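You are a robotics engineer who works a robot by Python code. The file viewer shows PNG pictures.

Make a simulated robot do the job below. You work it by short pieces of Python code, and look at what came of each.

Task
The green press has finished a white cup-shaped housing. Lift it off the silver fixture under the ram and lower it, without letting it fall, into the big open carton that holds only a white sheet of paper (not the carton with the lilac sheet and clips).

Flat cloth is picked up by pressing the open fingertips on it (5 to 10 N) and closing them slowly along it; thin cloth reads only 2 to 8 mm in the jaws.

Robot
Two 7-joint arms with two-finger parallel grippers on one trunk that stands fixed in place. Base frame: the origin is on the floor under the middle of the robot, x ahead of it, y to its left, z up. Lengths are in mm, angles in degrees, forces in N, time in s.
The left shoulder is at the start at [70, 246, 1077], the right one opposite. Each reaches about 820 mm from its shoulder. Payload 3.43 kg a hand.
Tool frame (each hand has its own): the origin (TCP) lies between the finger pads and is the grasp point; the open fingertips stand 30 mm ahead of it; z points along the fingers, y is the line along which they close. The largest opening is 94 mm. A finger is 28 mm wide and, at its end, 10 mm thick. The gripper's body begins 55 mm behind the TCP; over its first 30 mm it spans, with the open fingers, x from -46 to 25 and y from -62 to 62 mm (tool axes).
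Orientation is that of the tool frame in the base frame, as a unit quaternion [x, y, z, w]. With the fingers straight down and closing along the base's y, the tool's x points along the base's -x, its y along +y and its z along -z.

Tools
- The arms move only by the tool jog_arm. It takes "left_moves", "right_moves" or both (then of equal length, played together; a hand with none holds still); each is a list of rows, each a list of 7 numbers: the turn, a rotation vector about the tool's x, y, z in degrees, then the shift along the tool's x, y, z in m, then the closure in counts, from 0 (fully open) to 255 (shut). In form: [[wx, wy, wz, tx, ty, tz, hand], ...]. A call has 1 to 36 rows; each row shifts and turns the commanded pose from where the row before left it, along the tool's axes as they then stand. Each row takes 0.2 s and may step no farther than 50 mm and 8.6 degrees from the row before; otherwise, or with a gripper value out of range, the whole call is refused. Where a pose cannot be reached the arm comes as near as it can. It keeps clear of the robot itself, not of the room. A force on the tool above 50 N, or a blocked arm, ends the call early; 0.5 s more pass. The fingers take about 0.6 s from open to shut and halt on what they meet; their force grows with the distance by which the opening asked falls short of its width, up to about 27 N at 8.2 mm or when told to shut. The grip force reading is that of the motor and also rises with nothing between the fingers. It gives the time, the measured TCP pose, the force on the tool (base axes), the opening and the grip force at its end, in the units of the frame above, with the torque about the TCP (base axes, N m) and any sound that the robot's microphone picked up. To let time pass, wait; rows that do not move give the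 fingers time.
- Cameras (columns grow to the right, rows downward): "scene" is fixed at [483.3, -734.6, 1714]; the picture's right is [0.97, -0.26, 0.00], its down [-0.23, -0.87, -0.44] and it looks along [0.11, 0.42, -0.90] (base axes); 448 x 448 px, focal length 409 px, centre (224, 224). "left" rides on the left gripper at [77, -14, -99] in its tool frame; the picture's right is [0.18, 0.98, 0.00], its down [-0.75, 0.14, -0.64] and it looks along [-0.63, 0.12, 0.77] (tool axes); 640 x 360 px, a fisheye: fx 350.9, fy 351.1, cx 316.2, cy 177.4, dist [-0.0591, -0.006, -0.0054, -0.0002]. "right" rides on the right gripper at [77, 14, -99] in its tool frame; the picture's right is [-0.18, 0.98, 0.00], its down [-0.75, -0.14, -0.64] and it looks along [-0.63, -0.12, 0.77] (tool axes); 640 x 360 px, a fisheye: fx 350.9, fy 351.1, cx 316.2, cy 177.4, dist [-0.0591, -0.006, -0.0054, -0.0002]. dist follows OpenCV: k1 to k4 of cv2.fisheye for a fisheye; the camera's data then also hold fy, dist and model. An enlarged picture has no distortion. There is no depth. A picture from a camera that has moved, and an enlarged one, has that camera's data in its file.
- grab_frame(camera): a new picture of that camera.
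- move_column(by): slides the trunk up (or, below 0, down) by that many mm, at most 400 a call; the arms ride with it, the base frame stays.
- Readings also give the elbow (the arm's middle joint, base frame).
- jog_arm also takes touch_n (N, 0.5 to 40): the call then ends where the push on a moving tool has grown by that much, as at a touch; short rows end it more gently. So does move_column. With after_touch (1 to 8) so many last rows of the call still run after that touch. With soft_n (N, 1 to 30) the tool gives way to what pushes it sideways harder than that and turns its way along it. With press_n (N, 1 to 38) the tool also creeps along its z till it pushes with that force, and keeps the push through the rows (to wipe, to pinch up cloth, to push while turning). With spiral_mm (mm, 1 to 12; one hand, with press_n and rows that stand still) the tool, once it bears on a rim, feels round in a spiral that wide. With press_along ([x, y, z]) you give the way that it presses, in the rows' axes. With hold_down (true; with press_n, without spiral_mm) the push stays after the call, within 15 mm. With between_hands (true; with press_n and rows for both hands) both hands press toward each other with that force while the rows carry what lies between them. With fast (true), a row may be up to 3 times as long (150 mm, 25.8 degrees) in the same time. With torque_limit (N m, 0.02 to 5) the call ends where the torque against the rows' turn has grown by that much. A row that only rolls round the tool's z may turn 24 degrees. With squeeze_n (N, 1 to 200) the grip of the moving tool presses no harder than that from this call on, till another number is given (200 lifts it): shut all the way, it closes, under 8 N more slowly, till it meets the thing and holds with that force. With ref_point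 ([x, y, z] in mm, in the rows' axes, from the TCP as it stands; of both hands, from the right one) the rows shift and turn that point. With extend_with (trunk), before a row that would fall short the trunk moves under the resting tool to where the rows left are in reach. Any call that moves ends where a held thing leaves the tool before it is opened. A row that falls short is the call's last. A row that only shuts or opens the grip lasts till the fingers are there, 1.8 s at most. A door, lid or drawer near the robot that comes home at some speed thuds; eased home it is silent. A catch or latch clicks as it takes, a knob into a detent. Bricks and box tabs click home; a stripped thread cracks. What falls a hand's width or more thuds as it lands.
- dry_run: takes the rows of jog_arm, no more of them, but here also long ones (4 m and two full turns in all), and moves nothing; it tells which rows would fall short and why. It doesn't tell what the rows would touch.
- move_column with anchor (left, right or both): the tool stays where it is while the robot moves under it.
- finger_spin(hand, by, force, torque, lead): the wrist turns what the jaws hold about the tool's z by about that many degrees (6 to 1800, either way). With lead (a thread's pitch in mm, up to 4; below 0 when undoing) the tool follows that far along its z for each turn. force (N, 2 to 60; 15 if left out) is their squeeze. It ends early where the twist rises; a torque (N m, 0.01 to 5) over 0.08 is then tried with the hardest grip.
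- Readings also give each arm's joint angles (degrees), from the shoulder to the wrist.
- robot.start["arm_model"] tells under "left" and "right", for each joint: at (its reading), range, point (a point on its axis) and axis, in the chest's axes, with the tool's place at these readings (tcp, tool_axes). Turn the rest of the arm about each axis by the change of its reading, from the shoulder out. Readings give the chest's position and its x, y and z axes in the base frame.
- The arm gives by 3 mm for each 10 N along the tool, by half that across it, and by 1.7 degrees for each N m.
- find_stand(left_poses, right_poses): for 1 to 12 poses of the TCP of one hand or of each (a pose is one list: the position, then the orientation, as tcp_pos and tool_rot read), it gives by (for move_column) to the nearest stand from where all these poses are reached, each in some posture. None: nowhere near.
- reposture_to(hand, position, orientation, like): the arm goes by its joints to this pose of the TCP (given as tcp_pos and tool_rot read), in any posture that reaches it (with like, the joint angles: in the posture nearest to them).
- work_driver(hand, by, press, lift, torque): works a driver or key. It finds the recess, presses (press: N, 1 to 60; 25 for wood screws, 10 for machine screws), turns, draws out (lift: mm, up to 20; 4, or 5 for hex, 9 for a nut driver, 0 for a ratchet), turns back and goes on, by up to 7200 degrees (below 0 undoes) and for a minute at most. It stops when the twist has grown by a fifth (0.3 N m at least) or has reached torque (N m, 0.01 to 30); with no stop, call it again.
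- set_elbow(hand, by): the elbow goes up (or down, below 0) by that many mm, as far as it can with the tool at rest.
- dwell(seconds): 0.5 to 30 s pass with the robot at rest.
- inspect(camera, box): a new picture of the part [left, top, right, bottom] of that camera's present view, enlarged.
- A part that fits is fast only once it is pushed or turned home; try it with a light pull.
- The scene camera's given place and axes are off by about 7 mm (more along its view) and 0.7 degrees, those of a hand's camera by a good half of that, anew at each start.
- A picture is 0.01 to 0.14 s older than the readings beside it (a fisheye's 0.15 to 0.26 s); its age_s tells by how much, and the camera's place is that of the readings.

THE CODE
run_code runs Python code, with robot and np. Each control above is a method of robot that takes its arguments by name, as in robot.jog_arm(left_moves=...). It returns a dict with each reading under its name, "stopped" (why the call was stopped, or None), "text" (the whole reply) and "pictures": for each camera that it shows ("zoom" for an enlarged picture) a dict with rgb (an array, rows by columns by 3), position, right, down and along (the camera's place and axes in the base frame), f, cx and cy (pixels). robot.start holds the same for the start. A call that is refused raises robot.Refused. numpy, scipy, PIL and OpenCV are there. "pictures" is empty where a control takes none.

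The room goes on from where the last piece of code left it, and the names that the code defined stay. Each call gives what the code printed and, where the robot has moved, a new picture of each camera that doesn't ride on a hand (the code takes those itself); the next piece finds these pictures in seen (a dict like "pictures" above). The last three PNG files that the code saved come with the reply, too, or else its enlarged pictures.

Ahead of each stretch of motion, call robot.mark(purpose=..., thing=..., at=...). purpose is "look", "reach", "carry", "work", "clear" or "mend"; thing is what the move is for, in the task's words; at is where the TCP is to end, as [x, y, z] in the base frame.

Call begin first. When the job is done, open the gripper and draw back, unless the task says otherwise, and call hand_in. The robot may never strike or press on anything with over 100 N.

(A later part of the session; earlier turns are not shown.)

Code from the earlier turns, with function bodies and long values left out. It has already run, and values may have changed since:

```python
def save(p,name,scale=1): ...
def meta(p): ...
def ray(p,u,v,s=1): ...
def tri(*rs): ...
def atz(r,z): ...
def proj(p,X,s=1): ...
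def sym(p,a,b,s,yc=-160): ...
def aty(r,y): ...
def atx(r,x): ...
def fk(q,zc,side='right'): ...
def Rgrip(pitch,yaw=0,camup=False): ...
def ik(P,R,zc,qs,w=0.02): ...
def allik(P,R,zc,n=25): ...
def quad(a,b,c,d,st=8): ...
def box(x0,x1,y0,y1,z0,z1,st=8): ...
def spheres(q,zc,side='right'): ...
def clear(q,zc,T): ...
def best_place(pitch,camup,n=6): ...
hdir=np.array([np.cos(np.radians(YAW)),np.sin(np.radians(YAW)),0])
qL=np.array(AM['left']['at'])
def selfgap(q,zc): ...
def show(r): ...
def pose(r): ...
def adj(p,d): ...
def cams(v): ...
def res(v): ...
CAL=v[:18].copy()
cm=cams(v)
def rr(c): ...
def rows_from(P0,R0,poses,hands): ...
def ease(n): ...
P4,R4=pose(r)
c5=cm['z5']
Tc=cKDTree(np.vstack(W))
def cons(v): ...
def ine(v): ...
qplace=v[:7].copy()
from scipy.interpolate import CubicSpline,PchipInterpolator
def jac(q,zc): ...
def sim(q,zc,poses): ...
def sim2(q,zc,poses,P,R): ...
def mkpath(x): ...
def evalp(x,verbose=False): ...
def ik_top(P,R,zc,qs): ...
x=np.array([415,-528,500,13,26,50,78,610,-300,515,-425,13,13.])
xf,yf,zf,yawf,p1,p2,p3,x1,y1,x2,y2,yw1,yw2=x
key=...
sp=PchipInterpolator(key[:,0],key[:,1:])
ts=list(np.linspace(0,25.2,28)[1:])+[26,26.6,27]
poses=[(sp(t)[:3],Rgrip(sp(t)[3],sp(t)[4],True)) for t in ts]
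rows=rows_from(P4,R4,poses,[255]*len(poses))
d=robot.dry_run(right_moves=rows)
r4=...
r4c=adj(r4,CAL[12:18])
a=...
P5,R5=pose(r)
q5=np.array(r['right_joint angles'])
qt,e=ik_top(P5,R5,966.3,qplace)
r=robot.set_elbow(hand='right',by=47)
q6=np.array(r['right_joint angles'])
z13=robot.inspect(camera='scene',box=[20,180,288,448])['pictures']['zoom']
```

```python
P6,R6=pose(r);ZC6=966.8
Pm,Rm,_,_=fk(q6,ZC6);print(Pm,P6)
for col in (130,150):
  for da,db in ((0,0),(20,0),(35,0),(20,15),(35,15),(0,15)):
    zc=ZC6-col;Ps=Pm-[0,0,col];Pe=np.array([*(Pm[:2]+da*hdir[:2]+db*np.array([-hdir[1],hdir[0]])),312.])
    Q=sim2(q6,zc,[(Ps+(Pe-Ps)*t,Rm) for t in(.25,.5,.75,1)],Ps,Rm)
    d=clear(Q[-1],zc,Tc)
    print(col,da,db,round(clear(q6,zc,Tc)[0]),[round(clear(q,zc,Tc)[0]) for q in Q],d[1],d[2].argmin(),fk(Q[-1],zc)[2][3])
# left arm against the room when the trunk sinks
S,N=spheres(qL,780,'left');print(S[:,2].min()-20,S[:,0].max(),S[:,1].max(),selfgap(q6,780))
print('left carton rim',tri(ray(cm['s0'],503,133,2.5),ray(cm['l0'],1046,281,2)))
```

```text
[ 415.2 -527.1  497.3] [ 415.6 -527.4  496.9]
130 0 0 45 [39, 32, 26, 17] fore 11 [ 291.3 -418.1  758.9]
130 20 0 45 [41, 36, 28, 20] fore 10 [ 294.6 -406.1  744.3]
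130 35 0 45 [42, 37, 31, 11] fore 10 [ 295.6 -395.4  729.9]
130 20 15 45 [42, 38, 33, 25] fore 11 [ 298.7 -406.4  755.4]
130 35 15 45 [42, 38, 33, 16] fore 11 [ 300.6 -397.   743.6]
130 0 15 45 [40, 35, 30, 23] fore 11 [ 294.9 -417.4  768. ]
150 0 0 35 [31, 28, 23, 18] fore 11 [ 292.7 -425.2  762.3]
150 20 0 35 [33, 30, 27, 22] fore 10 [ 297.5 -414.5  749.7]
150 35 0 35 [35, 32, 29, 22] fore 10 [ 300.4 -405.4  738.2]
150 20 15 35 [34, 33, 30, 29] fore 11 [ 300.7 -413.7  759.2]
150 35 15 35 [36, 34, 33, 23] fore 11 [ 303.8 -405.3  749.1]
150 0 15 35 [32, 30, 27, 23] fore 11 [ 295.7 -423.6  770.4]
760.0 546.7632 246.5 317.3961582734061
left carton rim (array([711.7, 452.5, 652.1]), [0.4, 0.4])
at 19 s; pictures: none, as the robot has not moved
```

```python
lat=20*hdir+15*np.array([-hdir[1],hdir[0],0])
robot.mark(purpose='carry',thing='white cup-shaped housing',at=[round(float(P6[0]+lat[0])),round(float(P6[1]+lat[1])),316])
r=robot.move_column(by=-150);show(r)
P7,R7=pose(r)
if r['stopped'] is None and np.linalg.norm(r['right_force'])<3:
    wp=[P7+lat*t+[0,0,(329-P7[2])*t] for t in np.linspace(0,1,7)[1:]]
    wp+=[wp[-1]-[0,0,2*k] for k in range(1,16)]
    r=robot.jog_arm(right_moves=rows_from(P7,R7,[(p,R7) for p in wp],[255]*len(wp)),touch_n=2.5);show(r)
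r5=robot.grab_frame(camera='right')['pictures']['right'];save(r5,'r5.png',2)
z14=robot.inspect(camera='scene',box=[80,250,250,420])['pictures']['zoom'];save(z14,'z14.png',2.5)
```

```text
t: 21.0
left_tcp_pos: [517.3, -56.5, 860.8]
left_tool_rot: [0.0, 1.0, 0.0, -0.001]
left_force: [0.4, 0.4, -0.1]
left_wrist_torque: [-0.02, 0.02, 0.02]
left_finger_gap: 94.2
left_finger_force: 0.1
left_joint angles: [141.5, -14.3, 41.3, 51.6, 20.0, -109.9, 76.4]
left_elbow: [259.4, 155.3, 1021.2]
right_tcp_pos: [415.9, -526.9, 348.7]
right_tool_rot: [0.982, 0.111, -0.154, 0.015]
right_force: [-0.7, -0.2, -0.8]
right_wrist_torque: [0.02, -0.01, -0.01]
right_finger_gap: 42.7
right_finger_force: 14.6
right_joint angles: [92.8, 40.6, 9.0, 62.7, 130.8, 54.7, -38.7]
right_elbow: [292.6, -429.2, 799.3]
trunk travel left (down, up): [-397.0, 443.0]
chest position: [0.4, -0.2, 818.8]
chest axes: [[1.0, 0.0, 0.0], [0.0, 1.0, 0.0001], [0.0, -0.0001, 1.0]]
t: 24.6
left_tcp_pos: [517.5, -56.8, 860.8]
left_tool_rot: [0.0, 1.0, 0.0, -0.001]
left_force: [-0.4, -0.5, -0.1]
left_wrist_torque: [0.0, -0.02, 0.02]
left_finger_gap: 94.2
left_finger_force: 0.1
left_joint angles: [141.4, -14.3, 41.3, 51.7, 19.9, -109.7, 76.3]
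left_elbow: [259.4, 155.3, 1021.2]
right_tcp_pos: [432.7, -507.3, 313.8]
right_tool_rot: [0.982, 0.111, -0.154, 0.015]
right_force: [0.3, 0.6, 1.9]
right_wrist_torque: [-0.02, 0.02, -0.01]
right_finger_gap: 42.7
right_finger_force: 14.2
right_joint angles: [82.9, 36.4, 14.5, 52.9, 132.8, 56.5, -39.3]
right_elbow: [299.8, -413.8, 758.1]
right joints allow a turn about the tool's z of: [220.0, -140.0]
trunk travel left (down, up): [-399.0, 441.0]
chest position: [0.5, -0.2, 818.8]
chest axes: [[1.0, 0.0, -0.0001], [0.0, 1.0, 0.0001], [0.0001, -0.0001, 1.0]]
stopped in row 15 (right hand): the force on the tool changed by as much as was asked; the commanded pose now lies on the row's line, as far along as the tool got
at 26 s; pictures: scene, r5.png, z14.png
```

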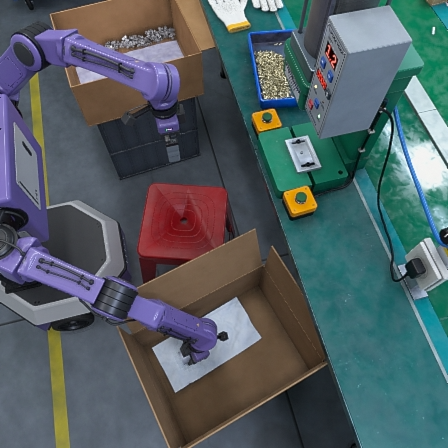

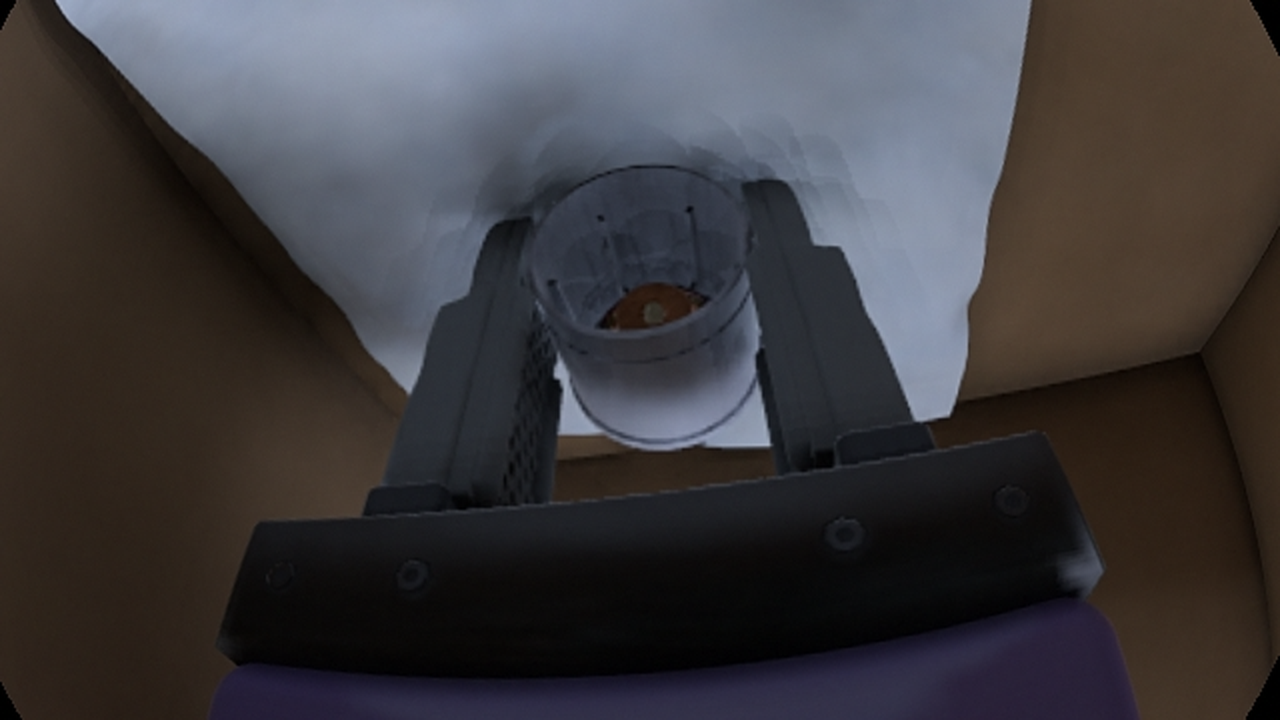

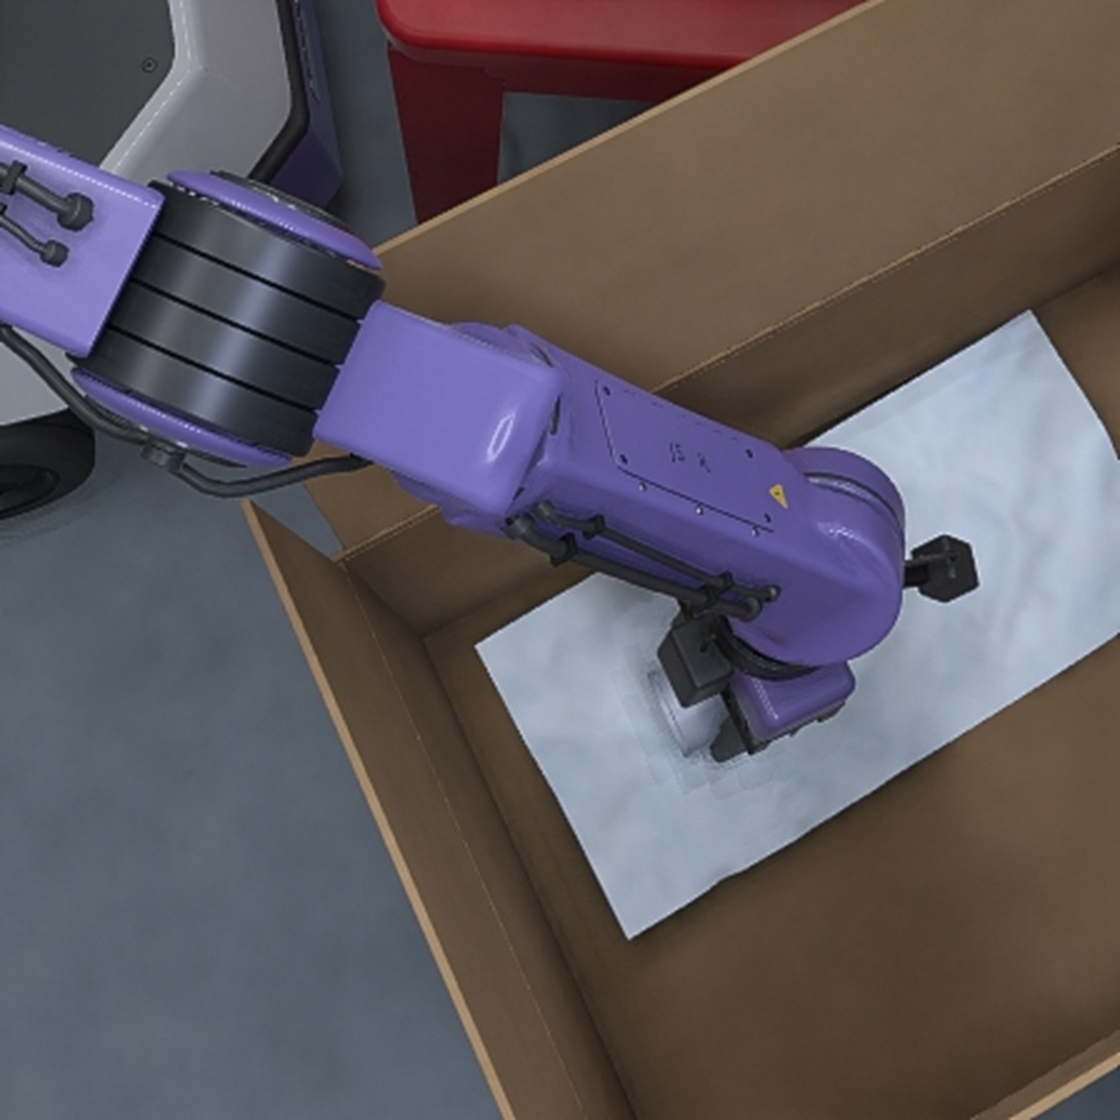

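```python
P8,R8=pose(r)
robot.mark(purpose='clear',thing='white cup-shaped housing',at=[round(float(P8[0])),round(float(P8[1])),round(float(P8[2]+50))])
hs=[0,0,0,0,0,4,14,28,42,50];cl=[135,120,100,80,65,60,60,60,60,60]
r=robot.jog_arm(right_moves=rows_from(P8,R8,[(P8+[0,0,h],R8) for h in hs],cl));show(r)
r6=robot.grab_frame(camera='right')['pictures']['right'];save(r6,'r6.png',2)
z15=robot.inspect(camera='scene',box=[80,250,250,420])['pictures']['zoom'];save(z15,'z15.png',2.5)
```

```text
t: 33.5
left_tcp_pos: [517.6, -57.0, 860.7]
left_tool_rot: [0.0, 1.0, 0.0, -0.001]
left_force: [0.4, 0.1, 0.9]
left_wrist_torque: [0.01, 0.0, 0.03]
left_finger_gap: 94.2
left_finger_force: 0.2
left_joint angles: [141.4, -14.3, 41.3, 51.7, 19.9, -109.7, 76.3]
left_elbow: [259.4, 155.3, 1021.2]
right_tcp_pos: [432.1, -509.2, 365.7]
right_tool_rot: [0.982, 0.111, -0.153, 0.017]
right_force: [0.3, -0.6, -0.2]
right_wrist_torque: [0.02, -0.01, 0.02]
right_finger_gap: 71.6
right_finger_force: 0.1
right_joint angles: [96.1, 39.4, 9.4, 65.3, 128.1, 56.4, -35.5]
right_elbow: [299.7, -426.6, 814.2]
right joints allow a turn about the tool's z of: [220.0, -140.0]
trunk travel left (down, up): [-399.0, 441.0]
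chest position: [0.5, -0.3, 818.8]
chest axes: [[1.0, 0.0, -0.0001], [0.0, 1.0, 0.0002], [0.0001, -0.0002, 1.0]]
at 34 s; pictures: scene, r6.png, z15.png
```

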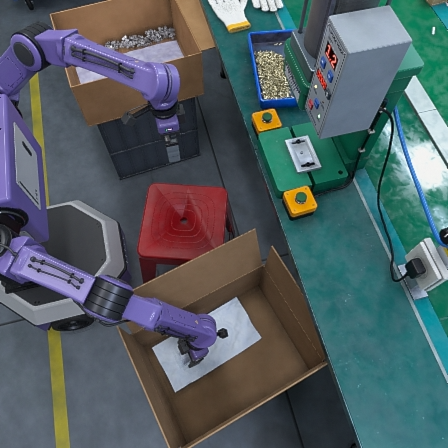

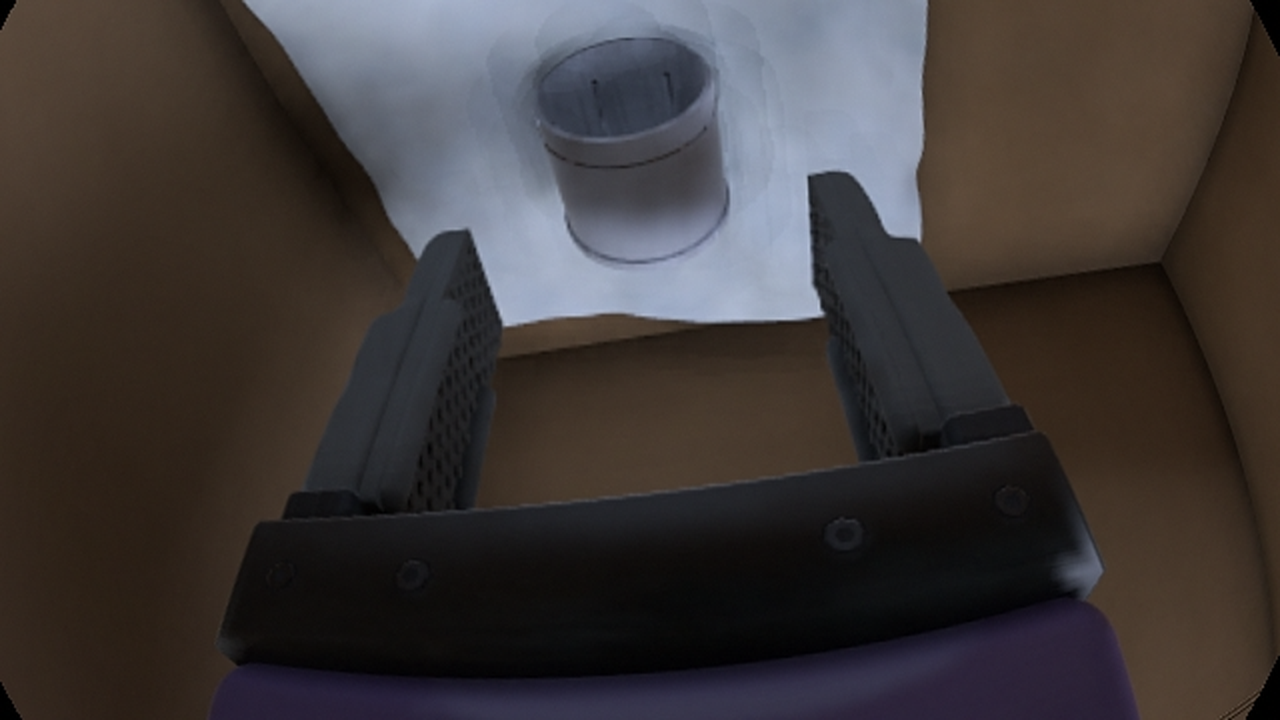

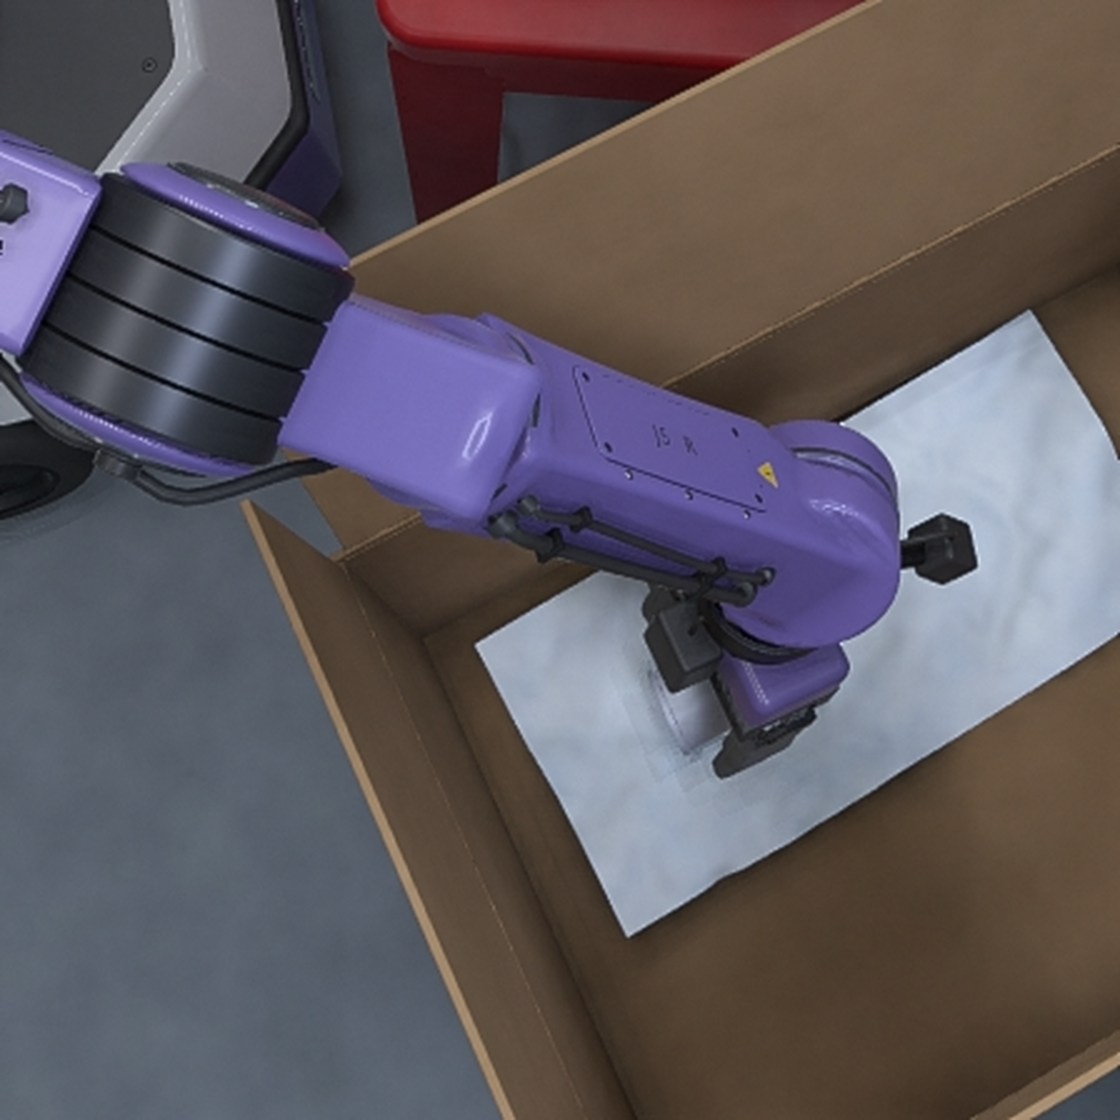

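```python
P9,R9=pose(r)
robot.mark(purpose='clear',thing='white cup-shaped housing',at=[round(float(P9[0])),round(float(P9[1])),round(float(P9[2]+258+140))])
r=robot.move_column(by=258);print(r['stopped'],r['right_tcp_pos'],r['right_force'])
Pa,Ra=pose(r)
if r['stopped'] is None:
    r=robot.jog_arm(right_moves=rows_from(Pa,Ra,[(Pa+[0,0,140*t],Ra) for t in ease(6)],[45,30,15,0,0,0]));show(r)
za=robot.inspect(camera='scene',box=[105,218,335,448])['pictures']['zoom'];save(za,'za.png',2.5)
zb=robot.inspect(camera='scene',box=[230,0,448,230])['pictures']['zoom'];save(zb,'zb.png',2)
zc_=robot.inspect(camera='scene',box=[145,320,225,400])['pictures']['zoom'];save(zc_,'zc.png',2)
```

```text
None [430.9, -508.4, 621.1] [-0.1, -0.4, -0.3]
t: 39.0
left_tcp_pos: [517.3, -57.6, 1118.1]
left_tool_rot: [0.0, 1.0, 0.0, -0.001]
left_force: [-0.7, -0.4, 0.6]
left_wrist_torque: [0.01, -0.02, 0.0]
left_finger_gap: 94.2
left_finger_force: 0.1
left_joint angles: [141.5, -14.3, 41.3, 51.4, 20.2, -110.1, 76.4]
left_elbow: [259.9, 155.4, 1275.3]
right_tcp_pos: [432.0, -506.4, 760.2]
right_tool_rot: [0.982, 0.112, -0.152, 0.017]
right_force: [-0.5, -0.7, 0.0]
right_wrist_torque: [0.03, 0.03, 0.01]
right_finger_gap: 93.8
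right_finger_force: 0.0
right_joint angles: [127.1, 39.7, -4.5, 84.2, 123.1, 65.3, -36.2]
right_elbow: [265.9, -432.8, 1182.0]
right joints allow a turn about the tool's z of: [220.0, -140.0]
trunk travel left (down, up): [-657.0, 183.0]
chest position: [0.0, -1.0, 1075.0]
chest axes: [[1.0, 0.0, -0.0002], [0.0, 1.0, 0.0002], [0.0002, -0.0002, 1.0]]
at 39 s; pictures: scene, za.png, zb.png, zc.png
```

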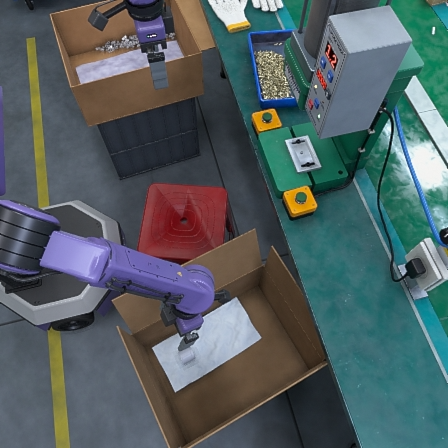

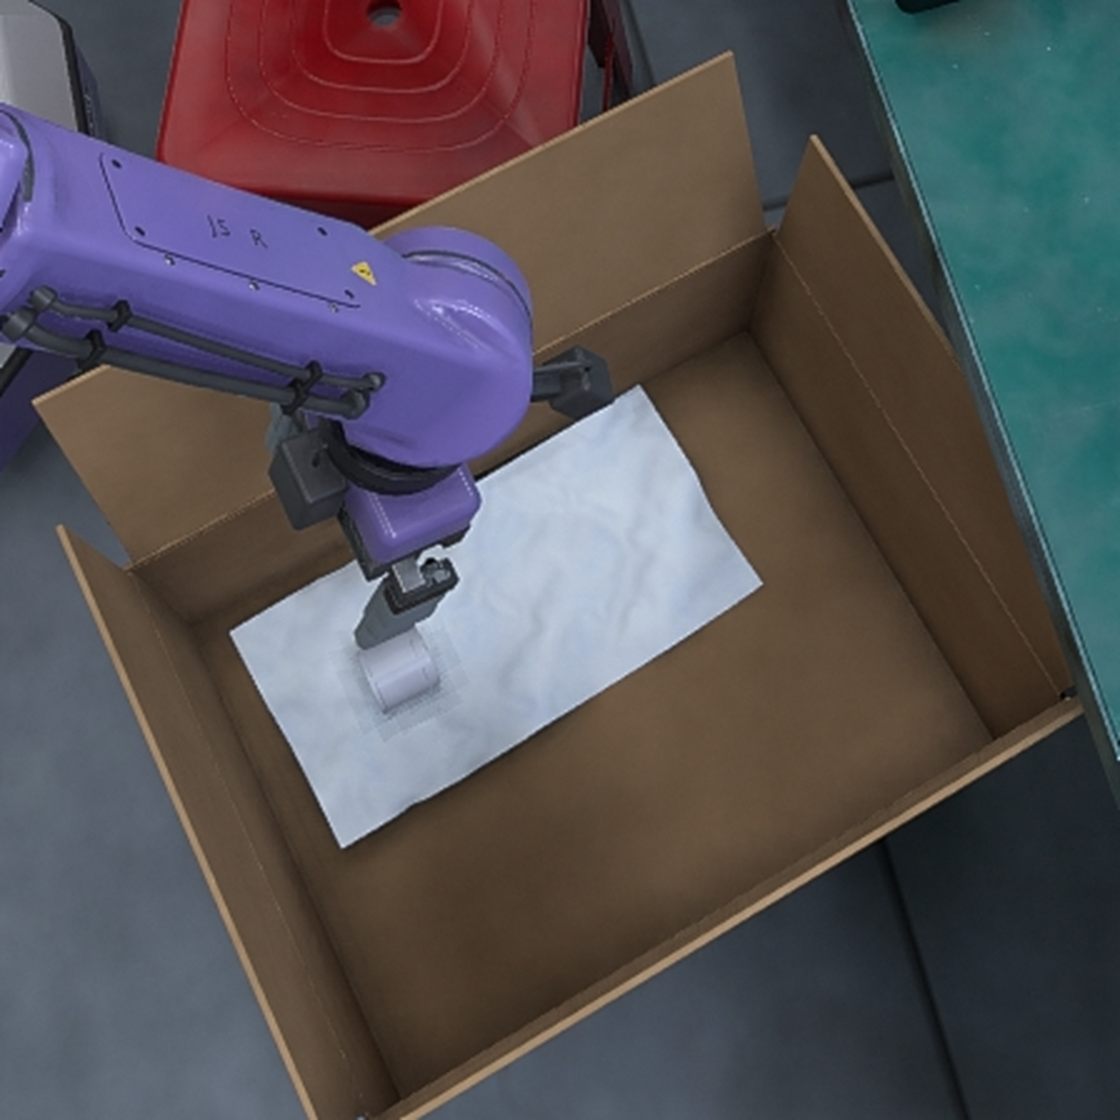

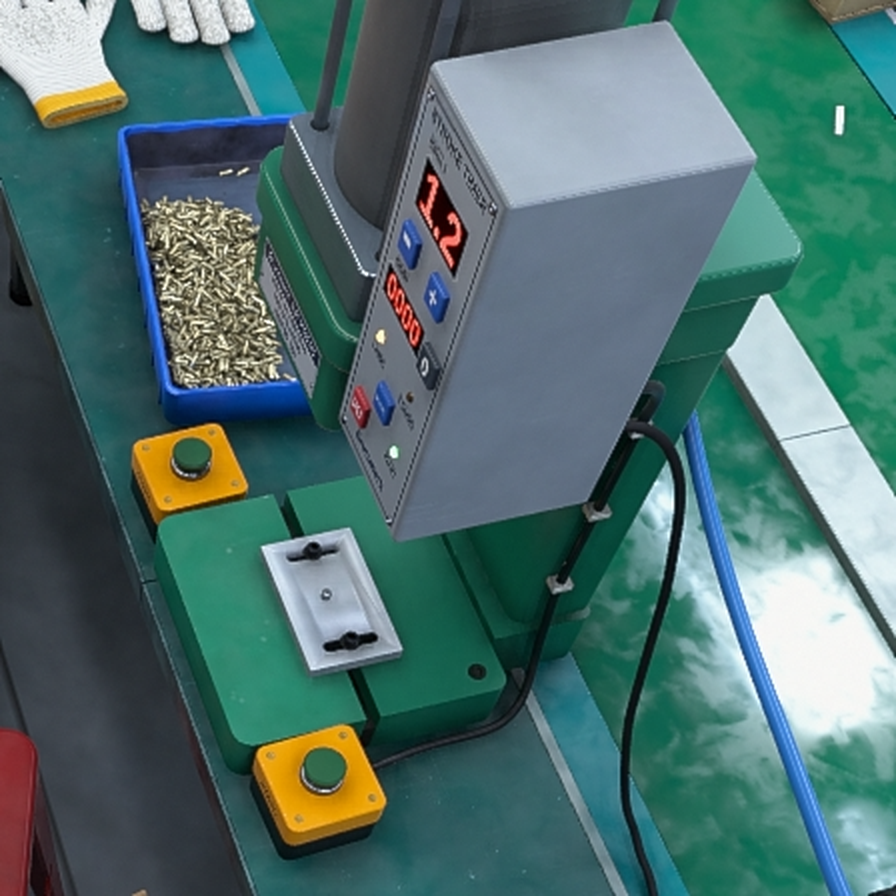

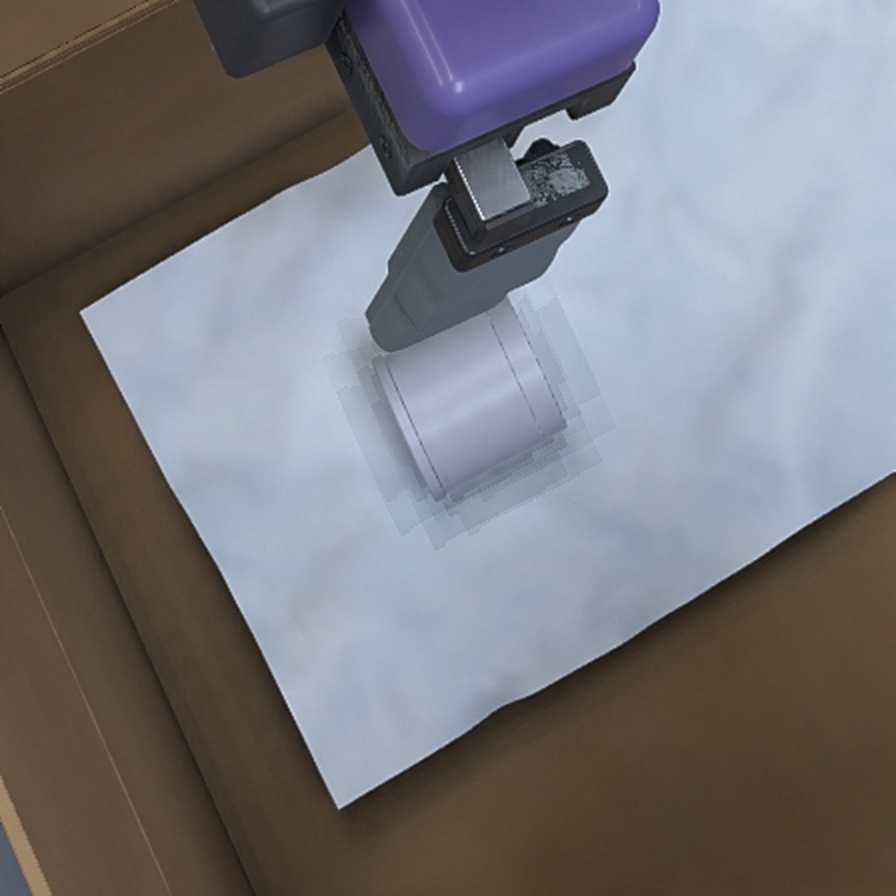

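Request:
hand_in()

```text
Handed in.
```

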